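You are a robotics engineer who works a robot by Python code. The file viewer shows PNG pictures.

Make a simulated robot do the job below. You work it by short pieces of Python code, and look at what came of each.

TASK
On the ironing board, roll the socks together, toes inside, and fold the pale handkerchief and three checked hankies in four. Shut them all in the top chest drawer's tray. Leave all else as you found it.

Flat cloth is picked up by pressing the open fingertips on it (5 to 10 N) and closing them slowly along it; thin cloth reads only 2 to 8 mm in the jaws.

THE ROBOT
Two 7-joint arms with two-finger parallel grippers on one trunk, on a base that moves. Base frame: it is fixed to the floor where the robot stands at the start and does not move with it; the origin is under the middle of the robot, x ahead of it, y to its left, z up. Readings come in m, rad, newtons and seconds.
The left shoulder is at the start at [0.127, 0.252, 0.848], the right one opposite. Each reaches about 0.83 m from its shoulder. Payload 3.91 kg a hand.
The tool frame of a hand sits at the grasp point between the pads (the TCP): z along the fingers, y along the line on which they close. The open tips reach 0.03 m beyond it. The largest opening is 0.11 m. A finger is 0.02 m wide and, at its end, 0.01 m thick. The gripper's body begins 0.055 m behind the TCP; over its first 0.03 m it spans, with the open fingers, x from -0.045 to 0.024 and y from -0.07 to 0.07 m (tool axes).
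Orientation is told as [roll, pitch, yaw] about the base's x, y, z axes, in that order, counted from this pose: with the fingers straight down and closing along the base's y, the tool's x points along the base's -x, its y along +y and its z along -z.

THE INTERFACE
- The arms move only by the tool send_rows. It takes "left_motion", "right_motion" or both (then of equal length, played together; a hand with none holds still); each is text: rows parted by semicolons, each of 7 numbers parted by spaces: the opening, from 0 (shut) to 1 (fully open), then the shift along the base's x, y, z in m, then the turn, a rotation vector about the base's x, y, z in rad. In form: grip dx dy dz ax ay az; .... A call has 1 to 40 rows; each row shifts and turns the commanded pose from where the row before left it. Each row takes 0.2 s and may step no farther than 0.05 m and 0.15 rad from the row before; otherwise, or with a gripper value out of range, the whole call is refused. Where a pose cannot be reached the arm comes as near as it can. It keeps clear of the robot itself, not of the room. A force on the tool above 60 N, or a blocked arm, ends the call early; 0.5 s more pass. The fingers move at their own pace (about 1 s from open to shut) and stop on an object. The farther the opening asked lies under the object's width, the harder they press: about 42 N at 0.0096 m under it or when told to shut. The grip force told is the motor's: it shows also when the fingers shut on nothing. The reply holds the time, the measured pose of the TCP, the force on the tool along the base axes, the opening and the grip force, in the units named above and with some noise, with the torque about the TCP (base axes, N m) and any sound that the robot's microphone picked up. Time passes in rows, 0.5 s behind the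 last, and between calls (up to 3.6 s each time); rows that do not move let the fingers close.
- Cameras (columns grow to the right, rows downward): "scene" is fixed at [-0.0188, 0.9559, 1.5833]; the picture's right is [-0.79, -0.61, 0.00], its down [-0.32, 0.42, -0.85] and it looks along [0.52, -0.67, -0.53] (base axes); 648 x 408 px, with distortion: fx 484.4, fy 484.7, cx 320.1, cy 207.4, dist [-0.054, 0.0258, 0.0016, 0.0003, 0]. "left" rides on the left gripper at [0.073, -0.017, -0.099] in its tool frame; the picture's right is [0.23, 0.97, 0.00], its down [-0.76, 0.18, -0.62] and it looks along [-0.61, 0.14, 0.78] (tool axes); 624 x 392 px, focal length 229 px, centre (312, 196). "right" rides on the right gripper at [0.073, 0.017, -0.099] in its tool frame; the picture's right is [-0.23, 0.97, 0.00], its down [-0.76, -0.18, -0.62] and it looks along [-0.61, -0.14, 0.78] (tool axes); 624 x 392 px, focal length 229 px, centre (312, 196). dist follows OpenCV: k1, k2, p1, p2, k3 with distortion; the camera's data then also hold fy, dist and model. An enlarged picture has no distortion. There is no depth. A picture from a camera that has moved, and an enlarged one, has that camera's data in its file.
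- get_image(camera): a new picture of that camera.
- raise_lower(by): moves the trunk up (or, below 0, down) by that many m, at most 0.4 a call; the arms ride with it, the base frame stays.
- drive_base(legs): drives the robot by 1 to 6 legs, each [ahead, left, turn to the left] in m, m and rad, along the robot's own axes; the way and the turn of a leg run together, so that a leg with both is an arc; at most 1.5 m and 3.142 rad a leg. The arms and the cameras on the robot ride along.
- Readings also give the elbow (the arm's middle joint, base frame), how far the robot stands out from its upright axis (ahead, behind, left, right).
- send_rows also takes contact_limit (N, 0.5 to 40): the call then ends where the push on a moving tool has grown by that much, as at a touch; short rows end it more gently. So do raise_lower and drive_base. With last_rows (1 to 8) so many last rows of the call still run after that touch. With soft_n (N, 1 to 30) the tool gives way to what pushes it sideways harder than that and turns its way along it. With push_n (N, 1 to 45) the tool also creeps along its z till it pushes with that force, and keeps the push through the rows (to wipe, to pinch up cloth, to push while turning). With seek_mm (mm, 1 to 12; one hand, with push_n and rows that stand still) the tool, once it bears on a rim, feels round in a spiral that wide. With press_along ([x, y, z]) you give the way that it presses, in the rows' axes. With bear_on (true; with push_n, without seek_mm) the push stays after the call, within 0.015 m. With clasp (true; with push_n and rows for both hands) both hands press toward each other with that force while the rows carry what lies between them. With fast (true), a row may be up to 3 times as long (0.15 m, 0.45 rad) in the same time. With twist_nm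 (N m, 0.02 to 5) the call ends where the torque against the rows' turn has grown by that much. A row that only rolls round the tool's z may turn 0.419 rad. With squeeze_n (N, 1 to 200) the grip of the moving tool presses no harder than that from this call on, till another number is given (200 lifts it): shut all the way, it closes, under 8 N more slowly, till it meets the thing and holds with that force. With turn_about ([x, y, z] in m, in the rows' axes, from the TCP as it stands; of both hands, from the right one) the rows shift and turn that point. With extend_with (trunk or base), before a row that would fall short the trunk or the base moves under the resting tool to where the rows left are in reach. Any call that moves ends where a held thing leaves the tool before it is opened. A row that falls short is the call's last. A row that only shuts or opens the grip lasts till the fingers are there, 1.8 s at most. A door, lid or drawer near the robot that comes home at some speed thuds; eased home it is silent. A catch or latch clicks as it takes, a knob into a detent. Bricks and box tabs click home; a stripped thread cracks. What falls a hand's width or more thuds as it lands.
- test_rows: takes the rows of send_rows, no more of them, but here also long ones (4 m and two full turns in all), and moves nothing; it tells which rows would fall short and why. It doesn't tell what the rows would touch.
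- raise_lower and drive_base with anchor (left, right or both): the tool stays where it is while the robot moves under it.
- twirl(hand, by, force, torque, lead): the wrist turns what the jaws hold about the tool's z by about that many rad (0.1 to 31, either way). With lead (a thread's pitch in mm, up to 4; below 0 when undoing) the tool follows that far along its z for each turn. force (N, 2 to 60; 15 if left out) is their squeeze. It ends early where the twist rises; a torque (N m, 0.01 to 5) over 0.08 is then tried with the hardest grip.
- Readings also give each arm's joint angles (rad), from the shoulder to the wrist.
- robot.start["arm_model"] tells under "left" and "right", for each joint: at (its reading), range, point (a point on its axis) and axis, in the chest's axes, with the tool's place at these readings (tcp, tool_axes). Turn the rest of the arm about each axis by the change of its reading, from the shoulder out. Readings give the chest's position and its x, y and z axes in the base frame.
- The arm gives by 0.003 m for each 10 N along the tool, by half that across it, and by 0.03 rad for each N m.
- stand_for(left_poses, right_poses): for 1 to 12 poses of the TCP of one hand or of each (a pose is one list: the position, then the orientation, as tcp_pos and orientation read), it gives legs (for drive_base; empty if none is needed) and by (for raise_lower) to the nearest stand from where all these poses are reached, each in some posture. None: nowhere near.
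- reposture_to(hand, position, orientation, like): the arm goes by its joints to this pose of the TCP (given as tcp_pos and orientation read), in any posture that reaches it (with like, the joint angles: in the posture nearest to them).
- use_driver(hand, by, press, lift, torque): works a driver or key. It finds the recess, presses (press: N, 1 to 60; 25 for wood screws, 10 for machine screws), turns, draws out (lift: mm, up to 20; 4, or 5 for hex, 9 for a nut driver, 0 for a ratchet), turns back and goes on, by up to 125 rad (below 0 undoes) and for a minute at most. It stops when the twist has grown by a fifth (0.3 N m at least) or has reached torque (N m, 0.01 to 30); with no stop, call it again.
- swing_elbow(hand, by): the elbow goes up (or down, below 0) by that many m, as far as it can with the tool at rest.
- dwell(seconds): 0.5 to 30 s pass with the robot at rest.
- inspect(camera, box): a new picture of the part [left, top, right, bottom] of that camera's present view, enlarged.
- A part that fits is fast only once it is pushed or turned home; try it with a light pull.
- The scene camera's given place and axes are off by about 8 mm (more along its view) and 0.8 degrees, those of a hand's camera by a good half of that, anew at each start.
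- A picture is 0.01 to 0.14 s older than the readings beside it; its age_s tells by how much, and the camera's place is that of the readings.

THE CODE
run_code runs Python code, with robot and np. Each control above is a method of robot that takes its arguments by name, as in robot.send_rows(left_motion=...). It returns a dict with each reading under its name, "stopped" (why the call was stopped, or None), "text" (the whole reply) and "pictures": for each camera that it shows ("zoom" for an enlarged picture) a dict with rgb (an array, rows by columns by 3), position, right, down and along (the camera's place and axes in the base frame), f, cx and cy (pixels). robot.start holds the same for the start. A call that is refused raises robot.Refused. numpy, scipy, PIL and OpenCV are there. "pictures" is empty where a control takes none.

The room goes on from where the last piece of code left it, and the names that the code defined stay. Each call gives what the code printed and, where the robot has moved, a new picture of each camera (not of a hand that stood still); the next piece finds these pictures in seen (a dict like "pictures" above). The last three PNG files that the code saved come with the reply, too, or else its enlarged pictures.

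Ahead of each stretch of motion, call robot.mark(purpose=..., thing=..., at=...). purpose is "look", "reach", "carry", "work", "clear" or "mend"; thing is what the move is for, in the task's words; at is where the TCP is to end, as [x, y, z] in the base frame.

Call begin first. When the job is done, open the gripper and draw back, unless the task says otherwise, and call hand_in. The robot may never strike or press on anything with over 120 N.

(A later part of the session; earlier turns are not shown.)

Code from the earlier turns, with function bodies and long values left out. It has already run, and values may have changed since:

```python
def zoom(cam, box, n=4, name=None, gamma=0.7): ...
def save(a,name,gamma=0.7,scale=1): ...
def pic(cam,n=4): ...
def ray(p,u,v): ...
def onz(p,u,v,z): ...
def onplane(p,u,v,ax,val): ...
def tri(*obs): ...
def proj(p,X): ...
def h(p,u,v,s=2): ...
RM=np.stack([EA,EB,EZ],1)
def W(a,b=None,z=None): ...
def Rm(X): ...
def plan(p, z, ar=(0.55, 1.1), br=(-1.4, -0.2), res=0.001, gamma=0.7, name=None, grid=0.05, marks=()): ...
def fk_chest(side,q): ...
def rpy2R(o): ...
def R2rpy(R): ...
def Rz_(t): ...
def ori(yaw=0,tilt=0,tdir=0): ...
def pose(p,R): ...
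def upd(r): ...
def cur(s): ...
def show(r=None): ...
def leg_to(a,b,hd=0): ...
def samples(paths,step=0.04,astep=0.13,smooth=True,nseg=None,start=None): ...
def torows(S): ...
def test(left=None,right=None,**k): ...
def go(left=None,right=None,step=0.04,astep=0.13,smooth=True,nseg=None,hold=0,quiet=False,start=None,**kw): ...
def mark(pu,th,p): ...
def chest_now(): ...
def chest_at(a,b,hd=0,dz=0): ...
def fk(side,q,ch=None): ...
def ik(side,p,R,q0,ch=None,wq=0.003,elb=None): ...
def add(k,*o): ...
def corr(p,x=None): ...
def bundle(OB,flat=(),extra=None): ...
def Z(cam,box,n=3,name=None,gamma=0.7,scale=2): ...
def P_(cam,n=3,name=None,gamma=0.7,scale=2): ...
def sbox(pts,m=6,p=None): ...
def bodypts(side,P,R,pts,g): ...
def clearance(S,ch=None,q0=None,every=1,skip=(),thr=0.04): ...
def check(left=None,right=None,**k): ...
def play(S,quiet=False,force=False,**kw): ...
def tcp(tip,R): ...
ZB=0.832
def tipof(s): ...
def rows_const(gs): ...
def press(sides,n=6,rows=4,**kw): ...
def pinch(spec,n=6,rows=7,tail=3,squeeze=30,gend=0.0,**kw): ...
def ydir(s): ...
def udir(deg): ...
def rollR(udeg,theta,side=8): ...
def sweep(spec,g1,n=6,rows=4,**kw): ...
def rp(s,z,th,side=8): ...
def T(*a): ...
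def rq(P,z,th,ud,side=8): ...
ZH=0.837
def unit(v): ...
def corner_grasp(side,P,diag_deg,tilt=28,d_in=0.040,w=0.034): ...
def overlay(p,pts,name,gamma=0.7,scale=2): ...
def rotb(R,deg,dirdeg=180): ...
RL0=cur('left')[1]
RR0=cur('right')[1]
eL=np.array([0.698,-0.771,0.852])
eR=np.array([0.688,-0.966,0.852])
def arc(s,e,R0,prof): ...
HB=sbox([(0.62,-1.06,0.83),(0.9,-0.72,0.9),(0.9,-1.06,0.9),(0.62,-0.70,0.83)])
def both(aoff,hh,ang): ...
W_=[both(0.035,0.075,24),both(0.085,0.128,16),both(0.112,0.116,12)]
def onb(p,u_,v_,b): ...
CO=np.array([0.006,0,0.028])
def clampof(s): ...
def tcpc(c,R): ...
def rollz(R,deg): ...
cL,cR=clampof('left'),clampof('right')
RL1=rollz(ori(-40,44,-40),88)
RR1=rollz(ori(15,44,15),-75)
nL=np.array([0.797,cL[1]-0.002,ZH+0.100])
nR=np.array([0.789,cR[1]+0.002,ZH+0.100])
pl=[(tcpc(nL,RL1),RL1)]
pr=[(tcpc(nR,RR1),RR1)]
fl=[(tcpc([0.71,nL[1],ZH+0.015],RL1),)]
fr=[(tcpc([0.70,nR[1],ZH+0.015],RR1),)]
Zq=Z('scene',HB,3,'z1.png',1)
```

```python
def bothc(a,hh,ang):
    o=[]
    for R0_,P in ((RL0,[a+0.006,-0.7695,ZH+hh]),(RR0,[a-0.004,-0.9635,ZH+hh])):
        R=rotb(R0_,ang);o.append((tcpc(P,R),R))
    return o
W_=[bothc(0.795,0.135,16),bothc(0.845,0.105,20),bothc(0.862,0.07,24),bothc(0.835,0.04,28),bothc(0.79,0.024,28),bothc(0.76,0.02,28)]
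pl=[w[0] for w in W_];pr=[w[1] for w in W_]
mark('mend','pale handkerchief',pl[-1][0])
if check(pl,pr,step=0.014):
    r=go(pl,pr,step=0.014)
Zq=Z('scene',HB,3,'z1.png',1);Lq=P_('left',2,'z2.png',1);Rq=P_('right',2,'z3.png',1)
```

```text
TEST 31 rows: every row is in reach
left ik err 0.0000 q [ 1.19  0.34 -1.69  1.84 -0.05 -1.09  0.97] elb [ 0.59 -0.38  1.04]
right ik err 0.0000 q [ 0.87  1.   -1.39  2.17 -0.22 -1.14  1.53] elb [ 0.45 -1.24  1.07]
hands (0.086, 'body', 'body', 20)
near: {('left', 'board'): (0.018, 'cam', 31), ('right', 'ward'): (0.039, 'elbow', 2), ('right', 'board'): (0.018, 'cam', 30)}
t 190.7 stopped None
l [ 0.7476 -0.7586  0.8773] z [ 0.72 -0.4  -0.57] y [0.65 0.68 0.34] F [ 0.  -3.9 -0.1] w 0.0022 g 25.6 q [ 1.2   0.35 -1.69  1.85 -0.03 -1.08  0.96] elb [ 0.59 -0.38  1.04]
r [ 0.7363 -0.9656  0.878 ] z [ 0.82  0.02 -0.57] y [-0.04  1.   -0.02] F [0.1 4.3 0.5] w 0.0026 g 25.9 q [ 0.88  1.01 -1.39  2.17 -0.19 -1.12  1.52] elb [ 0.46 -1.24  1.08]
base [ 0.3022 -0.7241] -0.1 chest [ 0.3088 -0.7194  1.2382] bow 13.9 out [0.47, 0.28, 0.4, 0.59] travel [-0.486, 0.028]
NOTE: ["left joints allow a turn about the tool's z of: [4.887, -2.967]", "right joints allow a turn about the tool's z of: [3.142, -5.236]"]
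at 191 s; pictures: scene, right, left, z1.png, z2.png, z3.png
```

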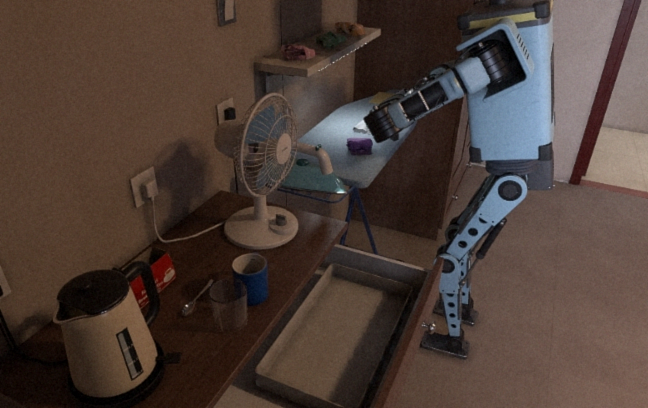

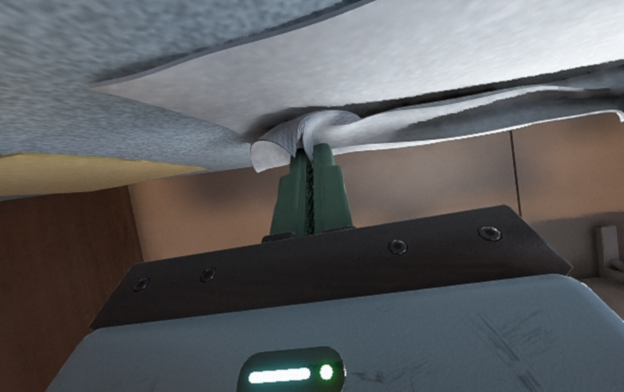

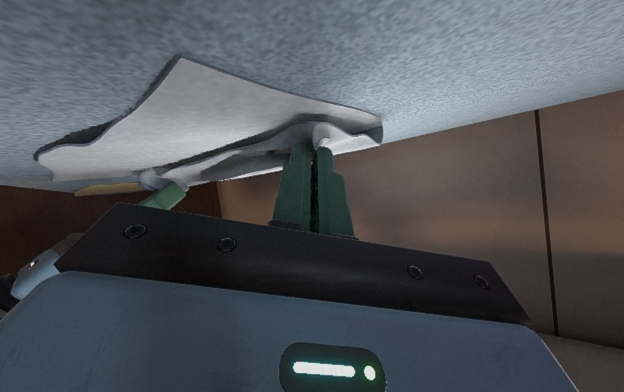

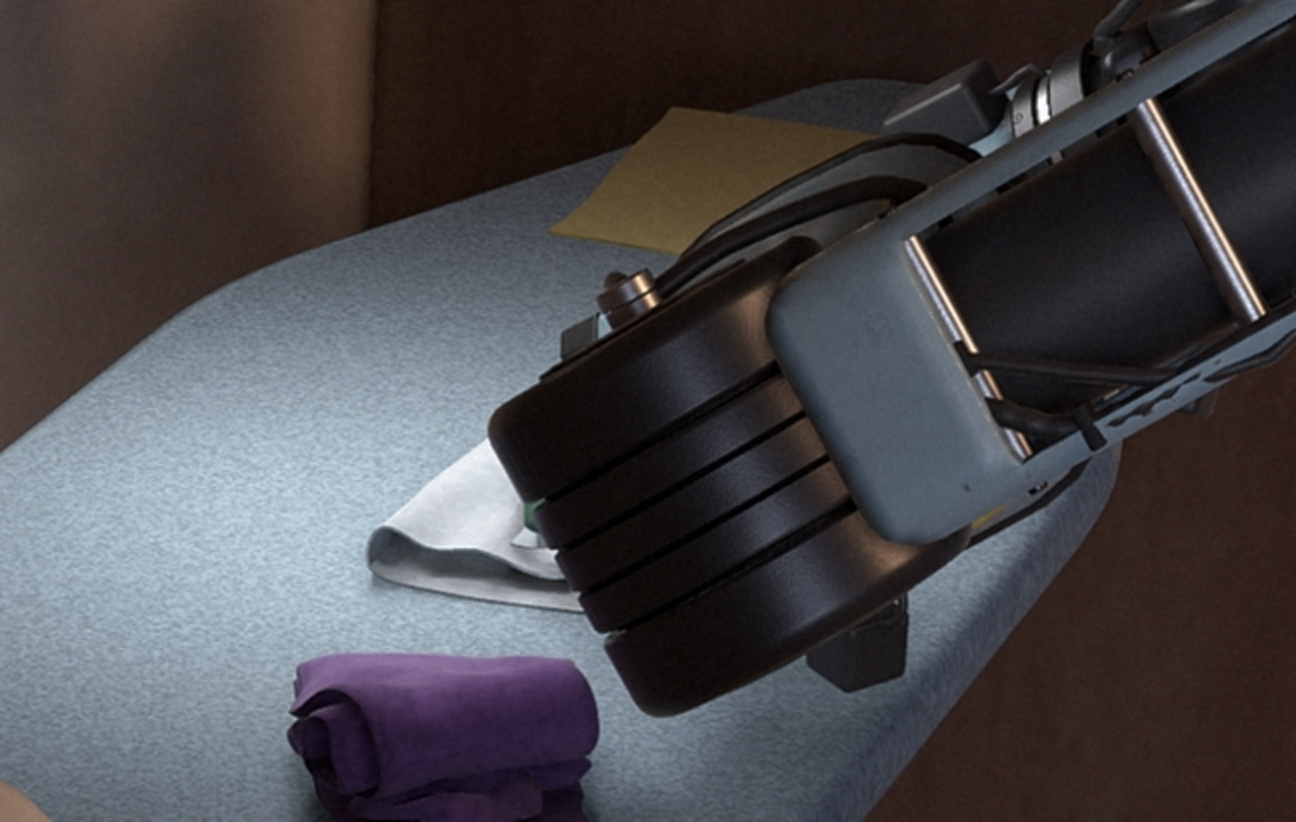

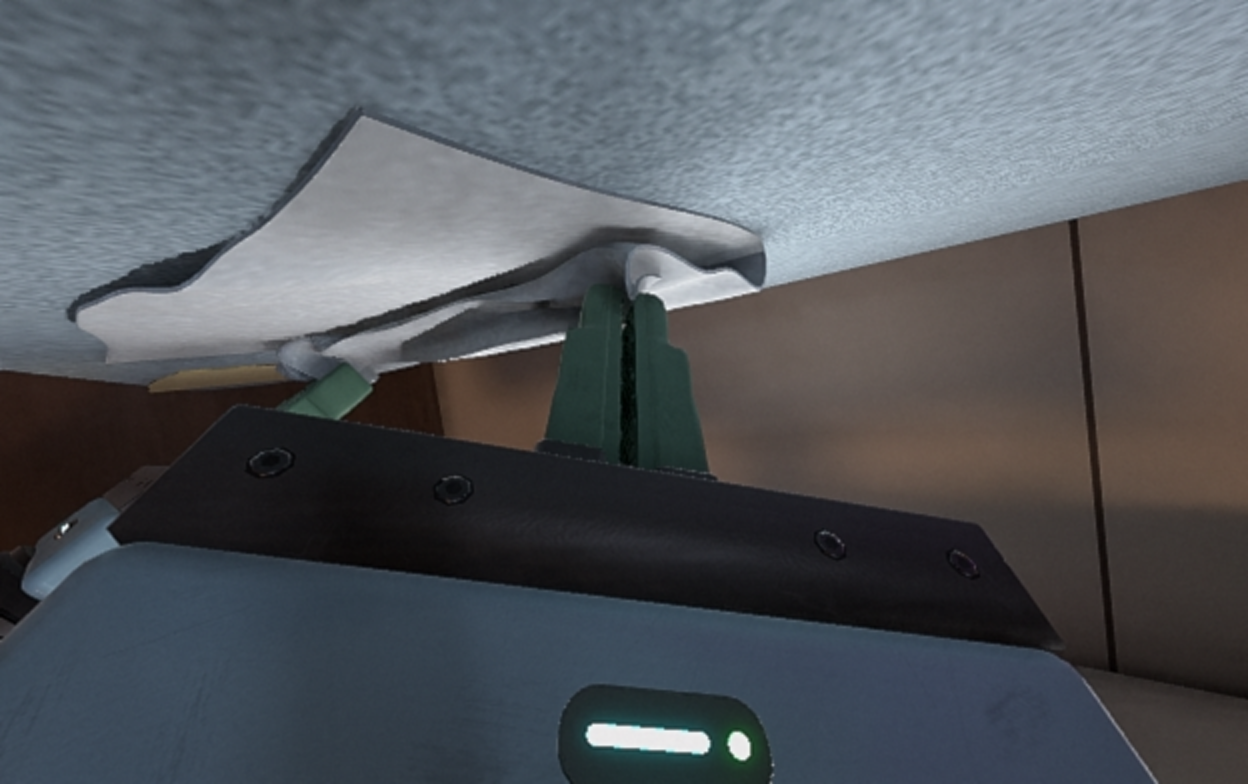

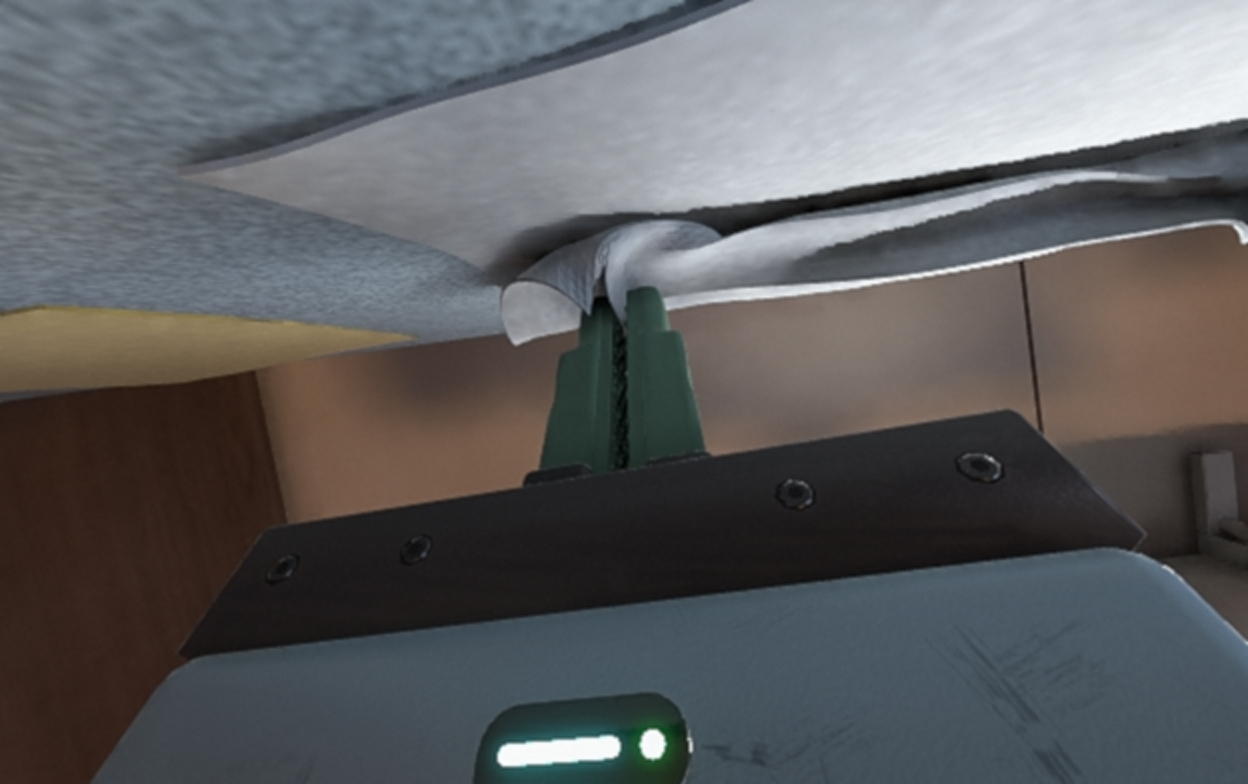

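```python
print('fold L',T(h(Zq,367,552),h(Lq,766,262)))
print('NL',Rm(onz(*h(Lq,360,113),0.8365)),'NR',Rm(onz(*h(Rq,180,170),0.8365)))
print('fold R',onb(*h(Rq,502,305),-1.022))
Lz=Z('left',[270,100,400,165],3,'z1.png',1);Rz2=Z('right',[235,90,385,185],3,'z2.png',1)
Zq2=Z('scene',sbox([(0.74,-0.74,0.83),(0.84,-0.74,0.87),(0.84,-0.85,0.87)],4),4,'z3.png',1)
print(clampof('left'),clampof('right'))
```

```text
fold L (array([ 0.8161, -0.7387,  0.8443]), [0.0006, 0.0006])
NL [ 0.6779 -0.7437  0.8365] NR [ 0.6786 -1.0146  0.8365]
fold R [ 0.8282 -1.022   0.8357]
[ 0.7662 -0.7662  0.8568] [ 0.7559 -0.9651  0.8571]
at 191 s; pictures: z1.png, z2.png, z3.png
```

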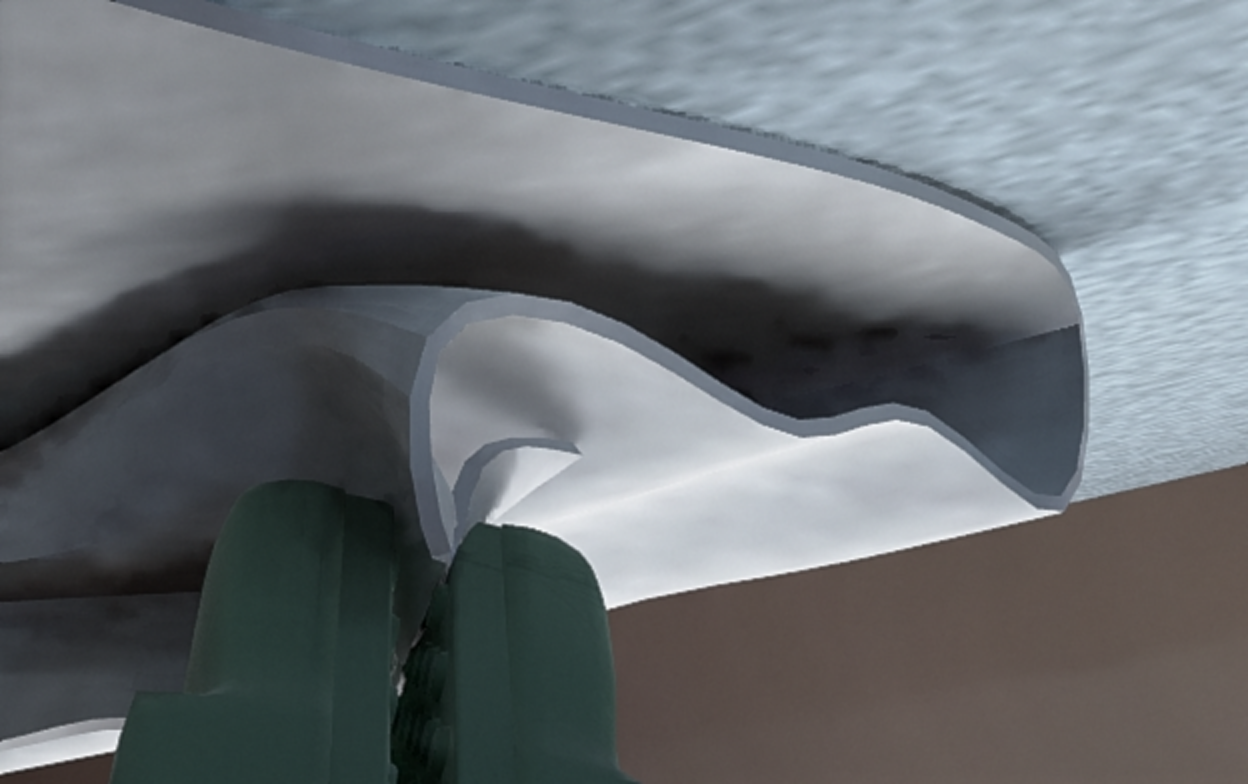

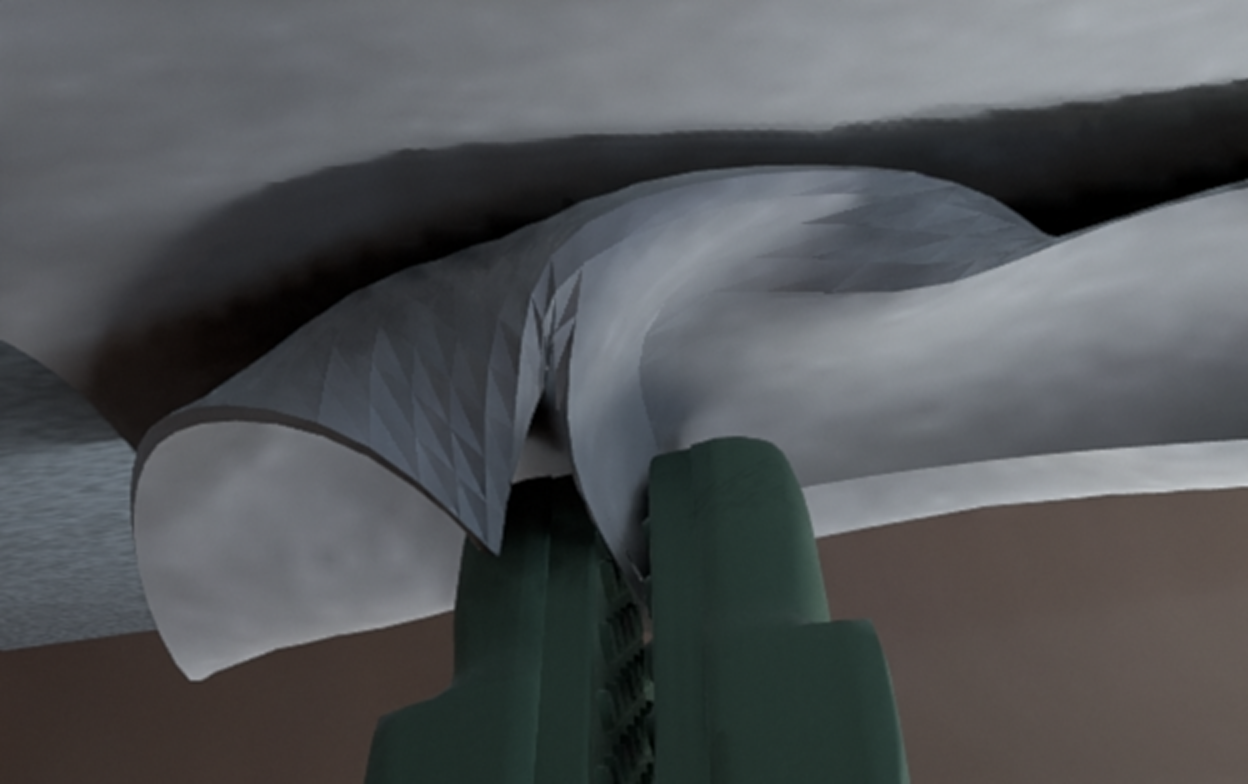

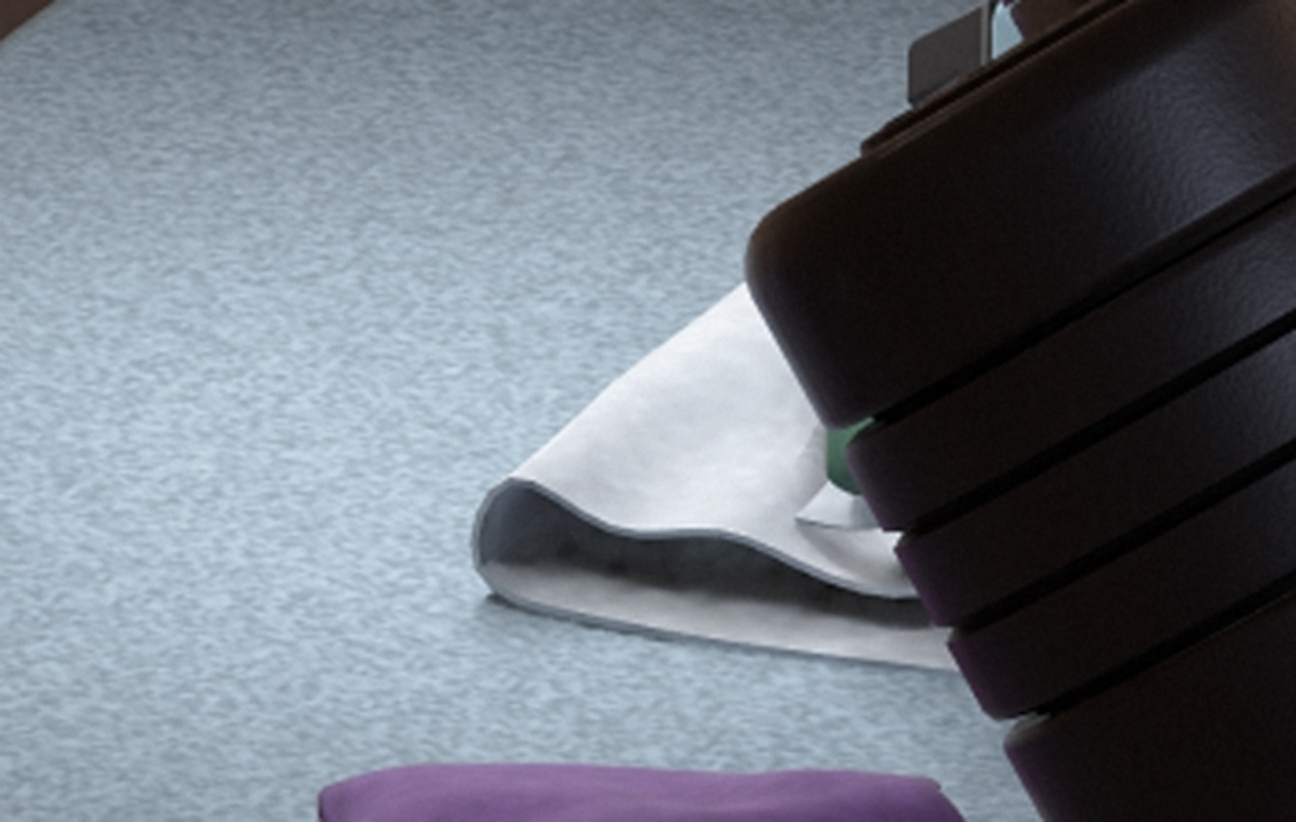

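```python
import inspect as _i
show()
print(HB)
p=Z('scene',HB,4,'s1.png',1.0,2) if False else None
```

```text
t 190.7 stopped None
l [ 0.7476 -0.7586  0.8773] z [ 0.72 -0.4  -0.57] y [0.65 0.68 0.34] F [ 0.  -3.9 -0.1] w 0.0022 g 25.6 q [ 1.2   0.35 -1.69  1.85 -0.03 -1.08  0.96] elb [ 0.59 -0.38  1.04]
r [ 0.7363 -0.9656  0.878 ] z [ 0.82  0.02 -0.57] y [-0.04  1.   -0.02] F [0.1 4.3 0.5] w 0.0026 g 25.9 q [ 0.88  1.01 -1.39  2.17 -0.19 -1.12  1.52] elb [ 0.46 -1.24  1.08]
base [ 0.3022 -0.7241] -0.1 chest [ 0.3088 -0.7194  1.2382] bow 13.9 out [0.47, 0.28, 0.4, 0.59] travel [-0.486, 0.028]
NOTE: ["left joints allow a turn about the tool's z of: [4.887, -2.967]", "right joints allow a turn about the tool's z of: [3.142, -5.236]"]
[325, 83, 428, 152]
at 191 s; pictures: none, as the robot has not moved
```

```python
ps=Z('scene',HB,4,'s1.png',1.0,2)
pl=P_('left',3,'l1.png',0.8)
pr=P_('right',3,'r1.png',0.8)
```

```text
at 191 s; pictures: s1.png, l1.png, r1.png
```

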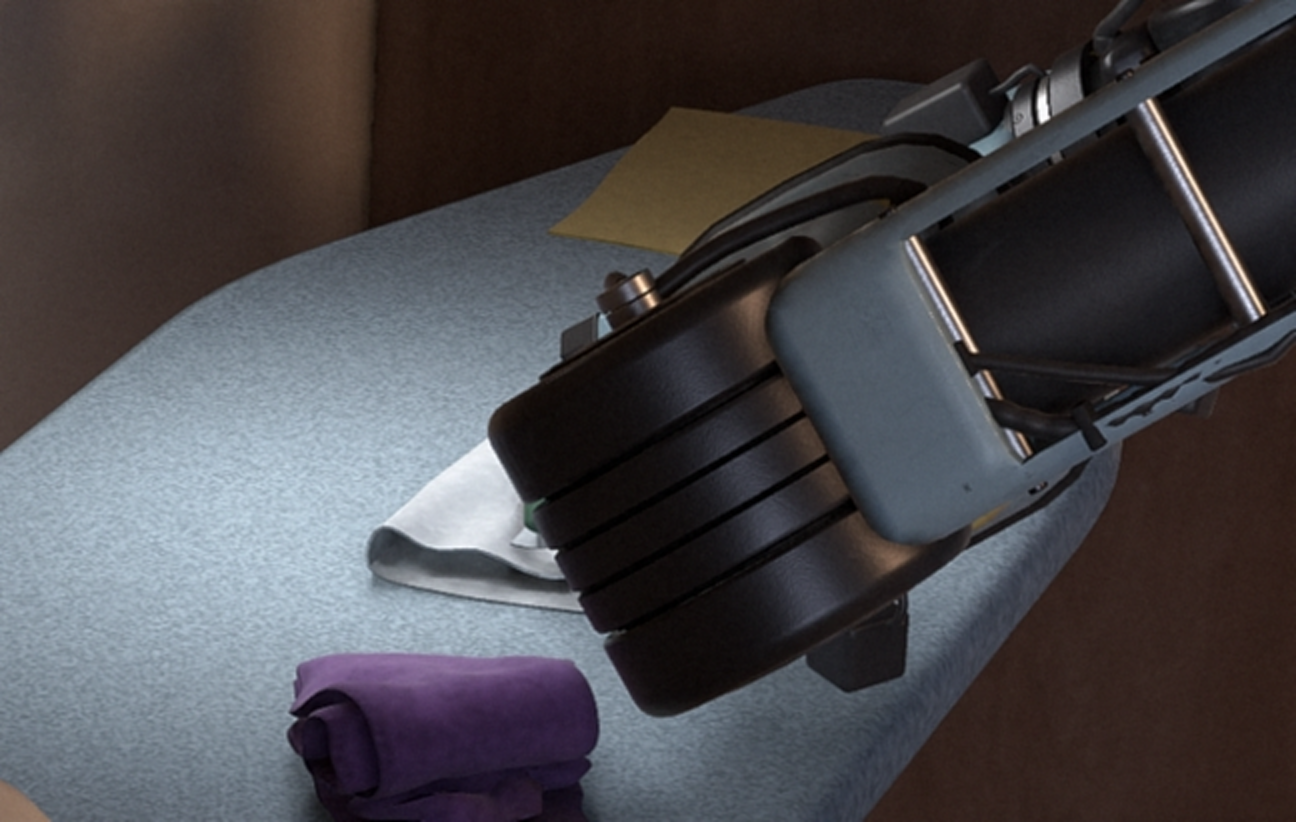

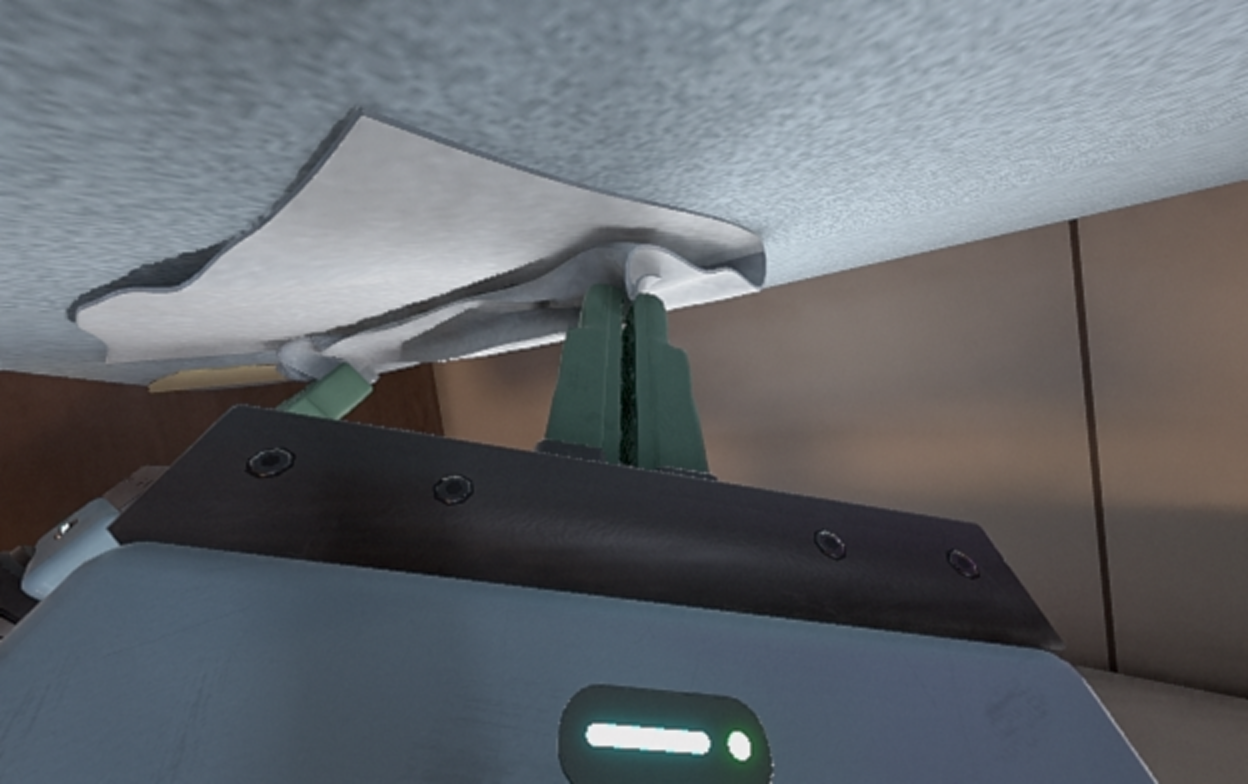

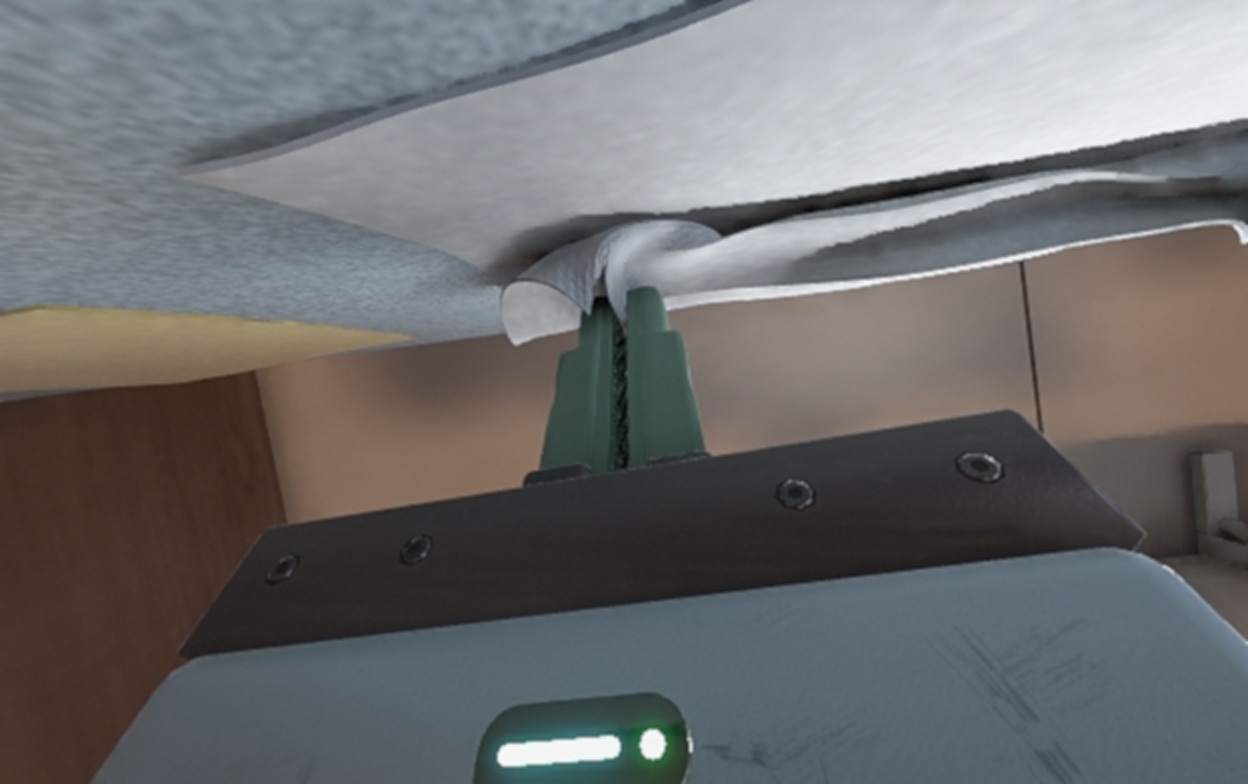

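```python
print('fold L',Rm(onz(ps,*[x/2 for x in (368,556)],ZB+0.008)), 'NL',Rm(onz(pl,358/2,108/2,ZH)),'NR',Rm(onz(pr,180/2,168/2,ZH)))
def cw(R0_,P,ang,g):
    R=rotb(R0_,ang);return (tcpc(P,R),R,g)
L=[cw(RL0,[0.754,-0.769,ZH+0.02],28,0)]
Rr=[cw(RR0,[0.738,-0.963,ZH+0.02],28,0)]
mark('work','pale handkerchief',Rr[-1][0])
r=go(L,Rr,step=0.008)
L=[cw(RL0,[0.754,-0.769,ZH+0.021],28,0.3),cw(RL0,[0.745,-0.762,ZH+0.05],20,0.3),(tcp([0.73,-0.735,ZH+0.11],ori(-10,22,0)),ori(-10,22,0),0.3)]
Rr=[cw(RR0,[0.738,-0.963,ZH+0.021],28,0.3),cw(RR0,[0.73,-0.963,ZH+0.05],20,0.3),(tcp([0.73,-0.95,ZH+0.11],ori(0,22,0)),ori(0,22,0),0.3)]
check(L,Rr,nseg=[4,3,4])
```

```text
fold L [ 0.8183 -0.7464  0.84  ] NL [ 0.677  -0.7421  0.837 ] NR [ 0.6775 -1.0134  0.837 ]
t 191.8 stopped None
l [ 0.7351 -0.7604  0.8768] z [ 0.73 -0.4  -0.56] y [0.64 0.69 0.34] F [ 0.2 -2.4  0. ] w 0.0022 g 26.0 q [ 1.17  0.35 -1.69  1.88 -0.08 -1.12  0.97] elb [ 0.58 -0.38  1.04]
r [ 0.7181 -0.9653  0.8766] z [ 0.83  0.01 -0.56] y [-0.03  1.   -0.02] F [0.3 2.4 0.7] w 0.0026 g 26.1 q [ 0.84  1.02 -1.4   2.21 -0.25 -1.17  1.55] elb [ 0.45 -1.24  1.07]
base [ 0.3022 -0.7241] -0.1 chest [ 0.3088 -0.7194  1.2382] bow 13.9 out [0.46, 0.28, 0.39, 0.59] travel [-0.486, 0.028]
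NOTE: ["left joints allow a turn about the tool's z of: [5.061, -2.967]", "right joints allow a turn about the tool's z of: [3.142, -5.236]"]
TEST 14 rows: every row is in reach
left ik err 0.0000 q [ 1.28  0.17 -1.3   1.88  0.71 -1.85  1.27] elb [ 0.62 -0.44  1.07]
right ik err 0.0000 q [ 1.24  0.96 -1.21  2.25  0.89 -1.54  1.2 ] elb [ 0.52 -1.23  1.13]
hands (0.069, 'body', 'body', 14)
near: {('left', 'board'): (0.017, 'cam', 0), ('right', 'board'): (0.026, 'cam', 0)}
at 192 s; pictures: scene, right, left
```

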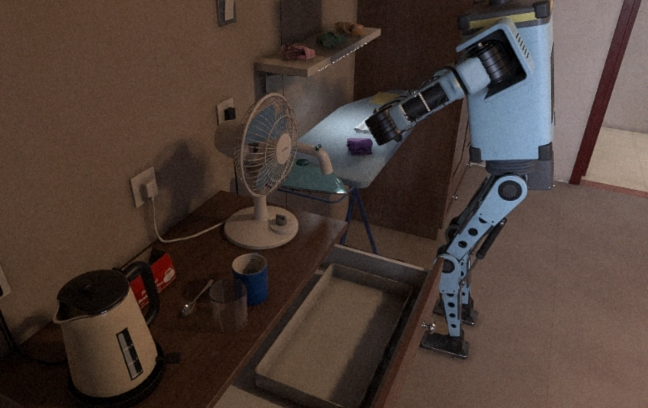

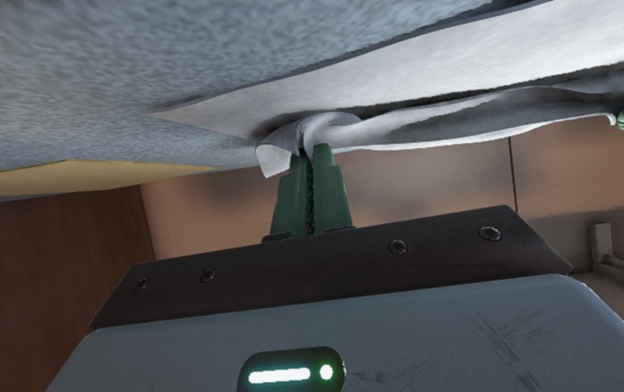

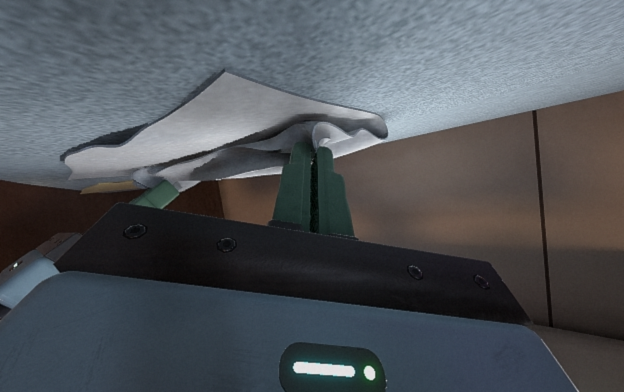

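```python
ps=Z('scene',HB,4,'s1.png',1.0,2)
pl=Z('left',[190,50,410,190],3,'l1.png',0.9)
pr=Z('right',[130,60,400,230],3,'r1.png',0.9)
```

```text
at 192 s; pictures: s1.png, l1.png, r1.png
```

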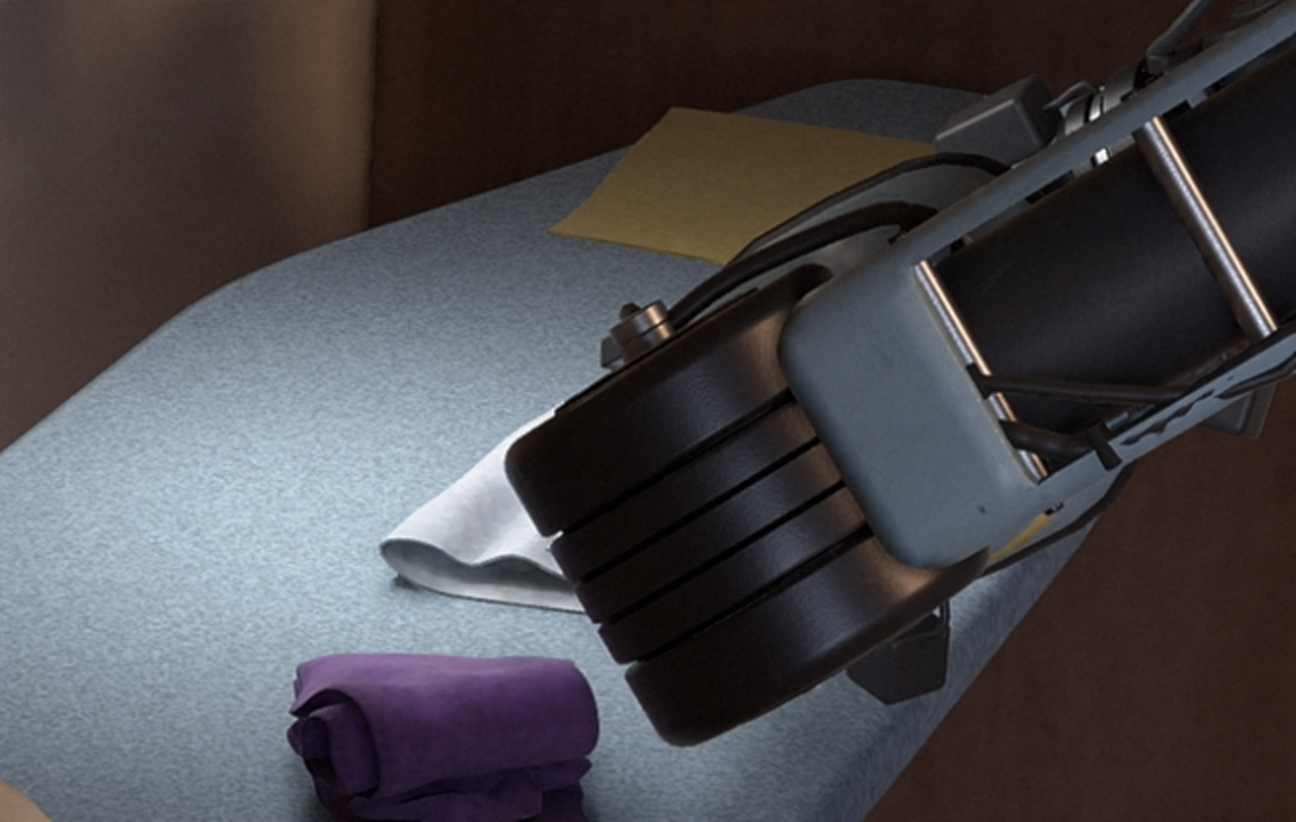

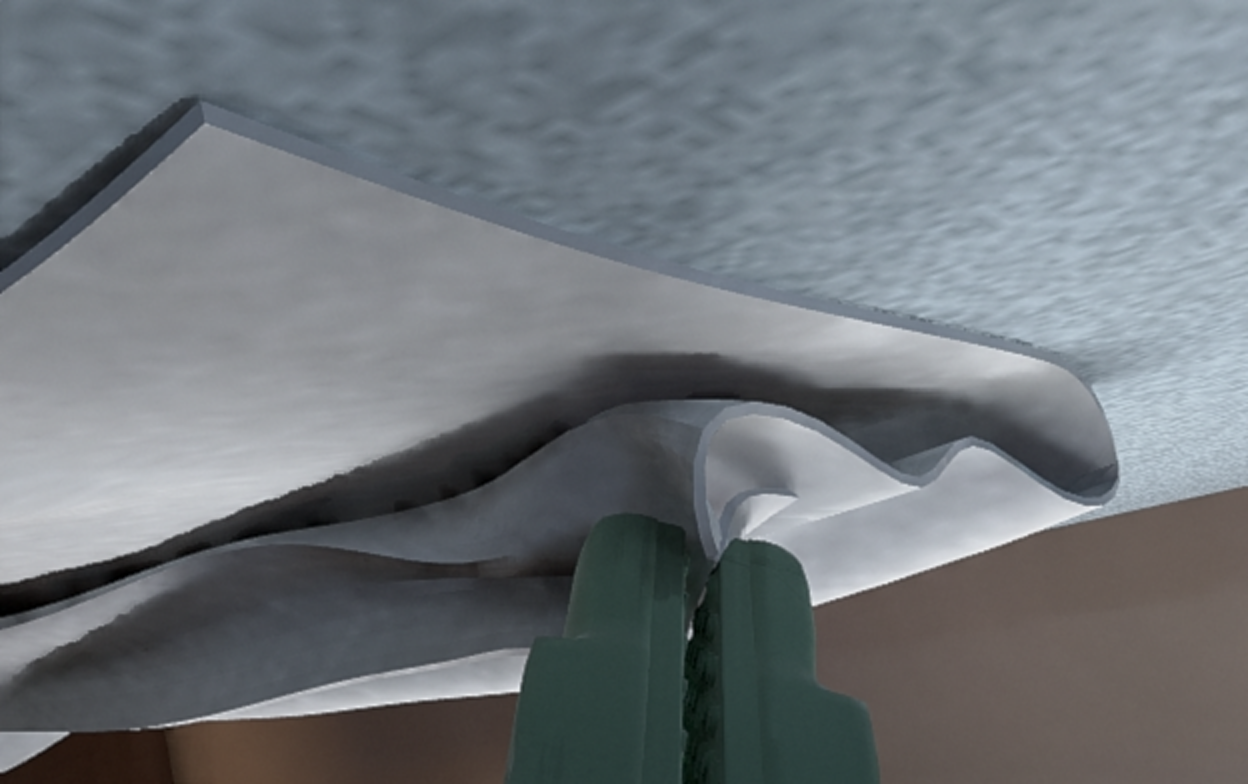

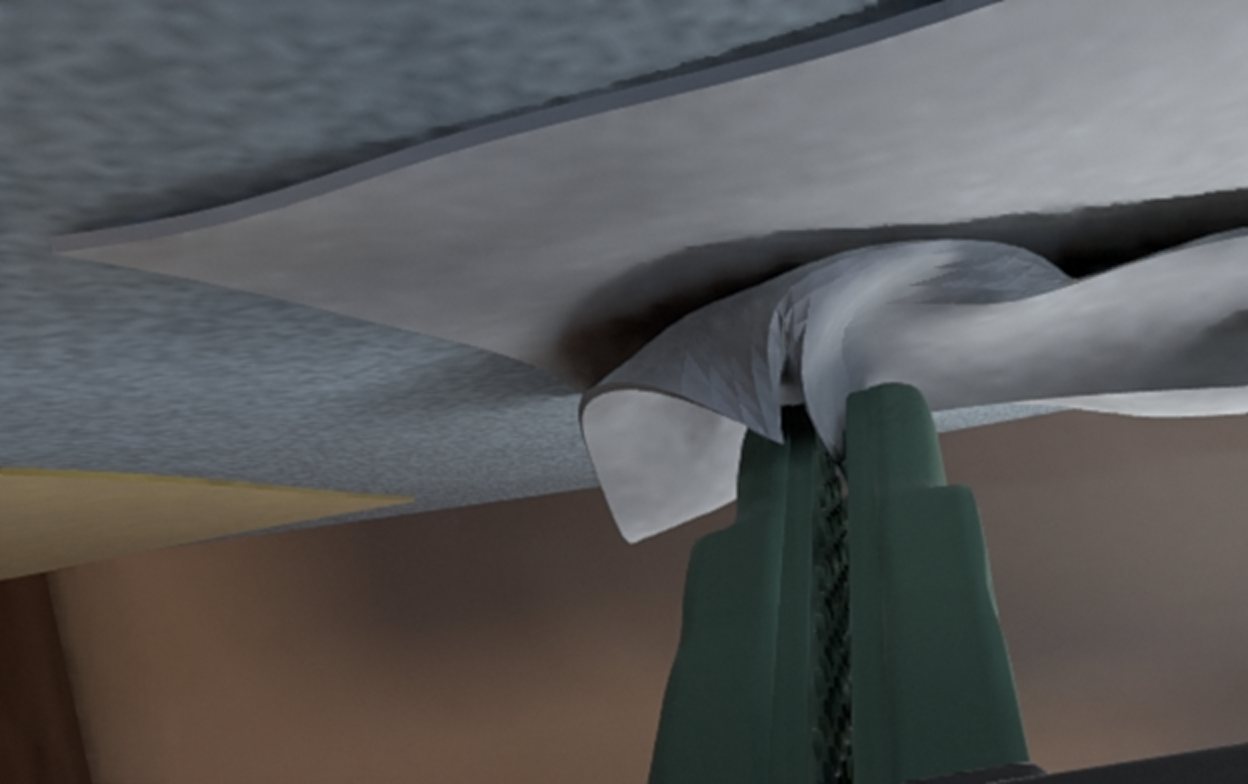

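```python
mark('clear','pale handkerchief',Rr[-1][0])
r=go(L,Rr,nseg=[4,3,4],squeeze_n=200)
ps=Z('scene',HB,4,'s1.png',1.0,2)
pl=P_('left',3,'l1.png',0.9)
pr=P_('right',3,'r1.png',0.9)
```

```text
t 195.1 stopped None
l [ 0.7192 -0.7349  0.9746] z [ 0.37  0.01 -0.93] y [0.16 0.98 0.07] F [-0.   0.4 -0.3] w 0.0333 g 0.1 q [ 1.32  0.18 -1.33  1.88  0.75 -1.83  1.3 ] elb [ 0.62 -0.44  1.08]
r [ 0.7176 -0.9503  0.9749] z [ 0.38 -0.   -0.93] y [-0.  1. -0.] F [-0.  -0.1  0.4] w 0.0336 g 0.1 q [ 1.25  0.97 -1.21  2.26  0.89 -1.54  1.21] elb [ 0.52 -1.23  1.13]
base [ 0.3022 -0.7241] -0.1 chest [ 0.3093 -0.7194  1.2375] bow 14.0 out [0.44, 0.28, 0.34, 0.58] travel [-0.486, 0.028]
NOTE: ["left joints allow a turn about the tool's z of: [4.712, -1.92]", "right joints allow a turn about the tool's z of: [2.269, -4.712]"]
at 195 s; pictures: scene, right, left, s1.png, l1.png, r1.png
```

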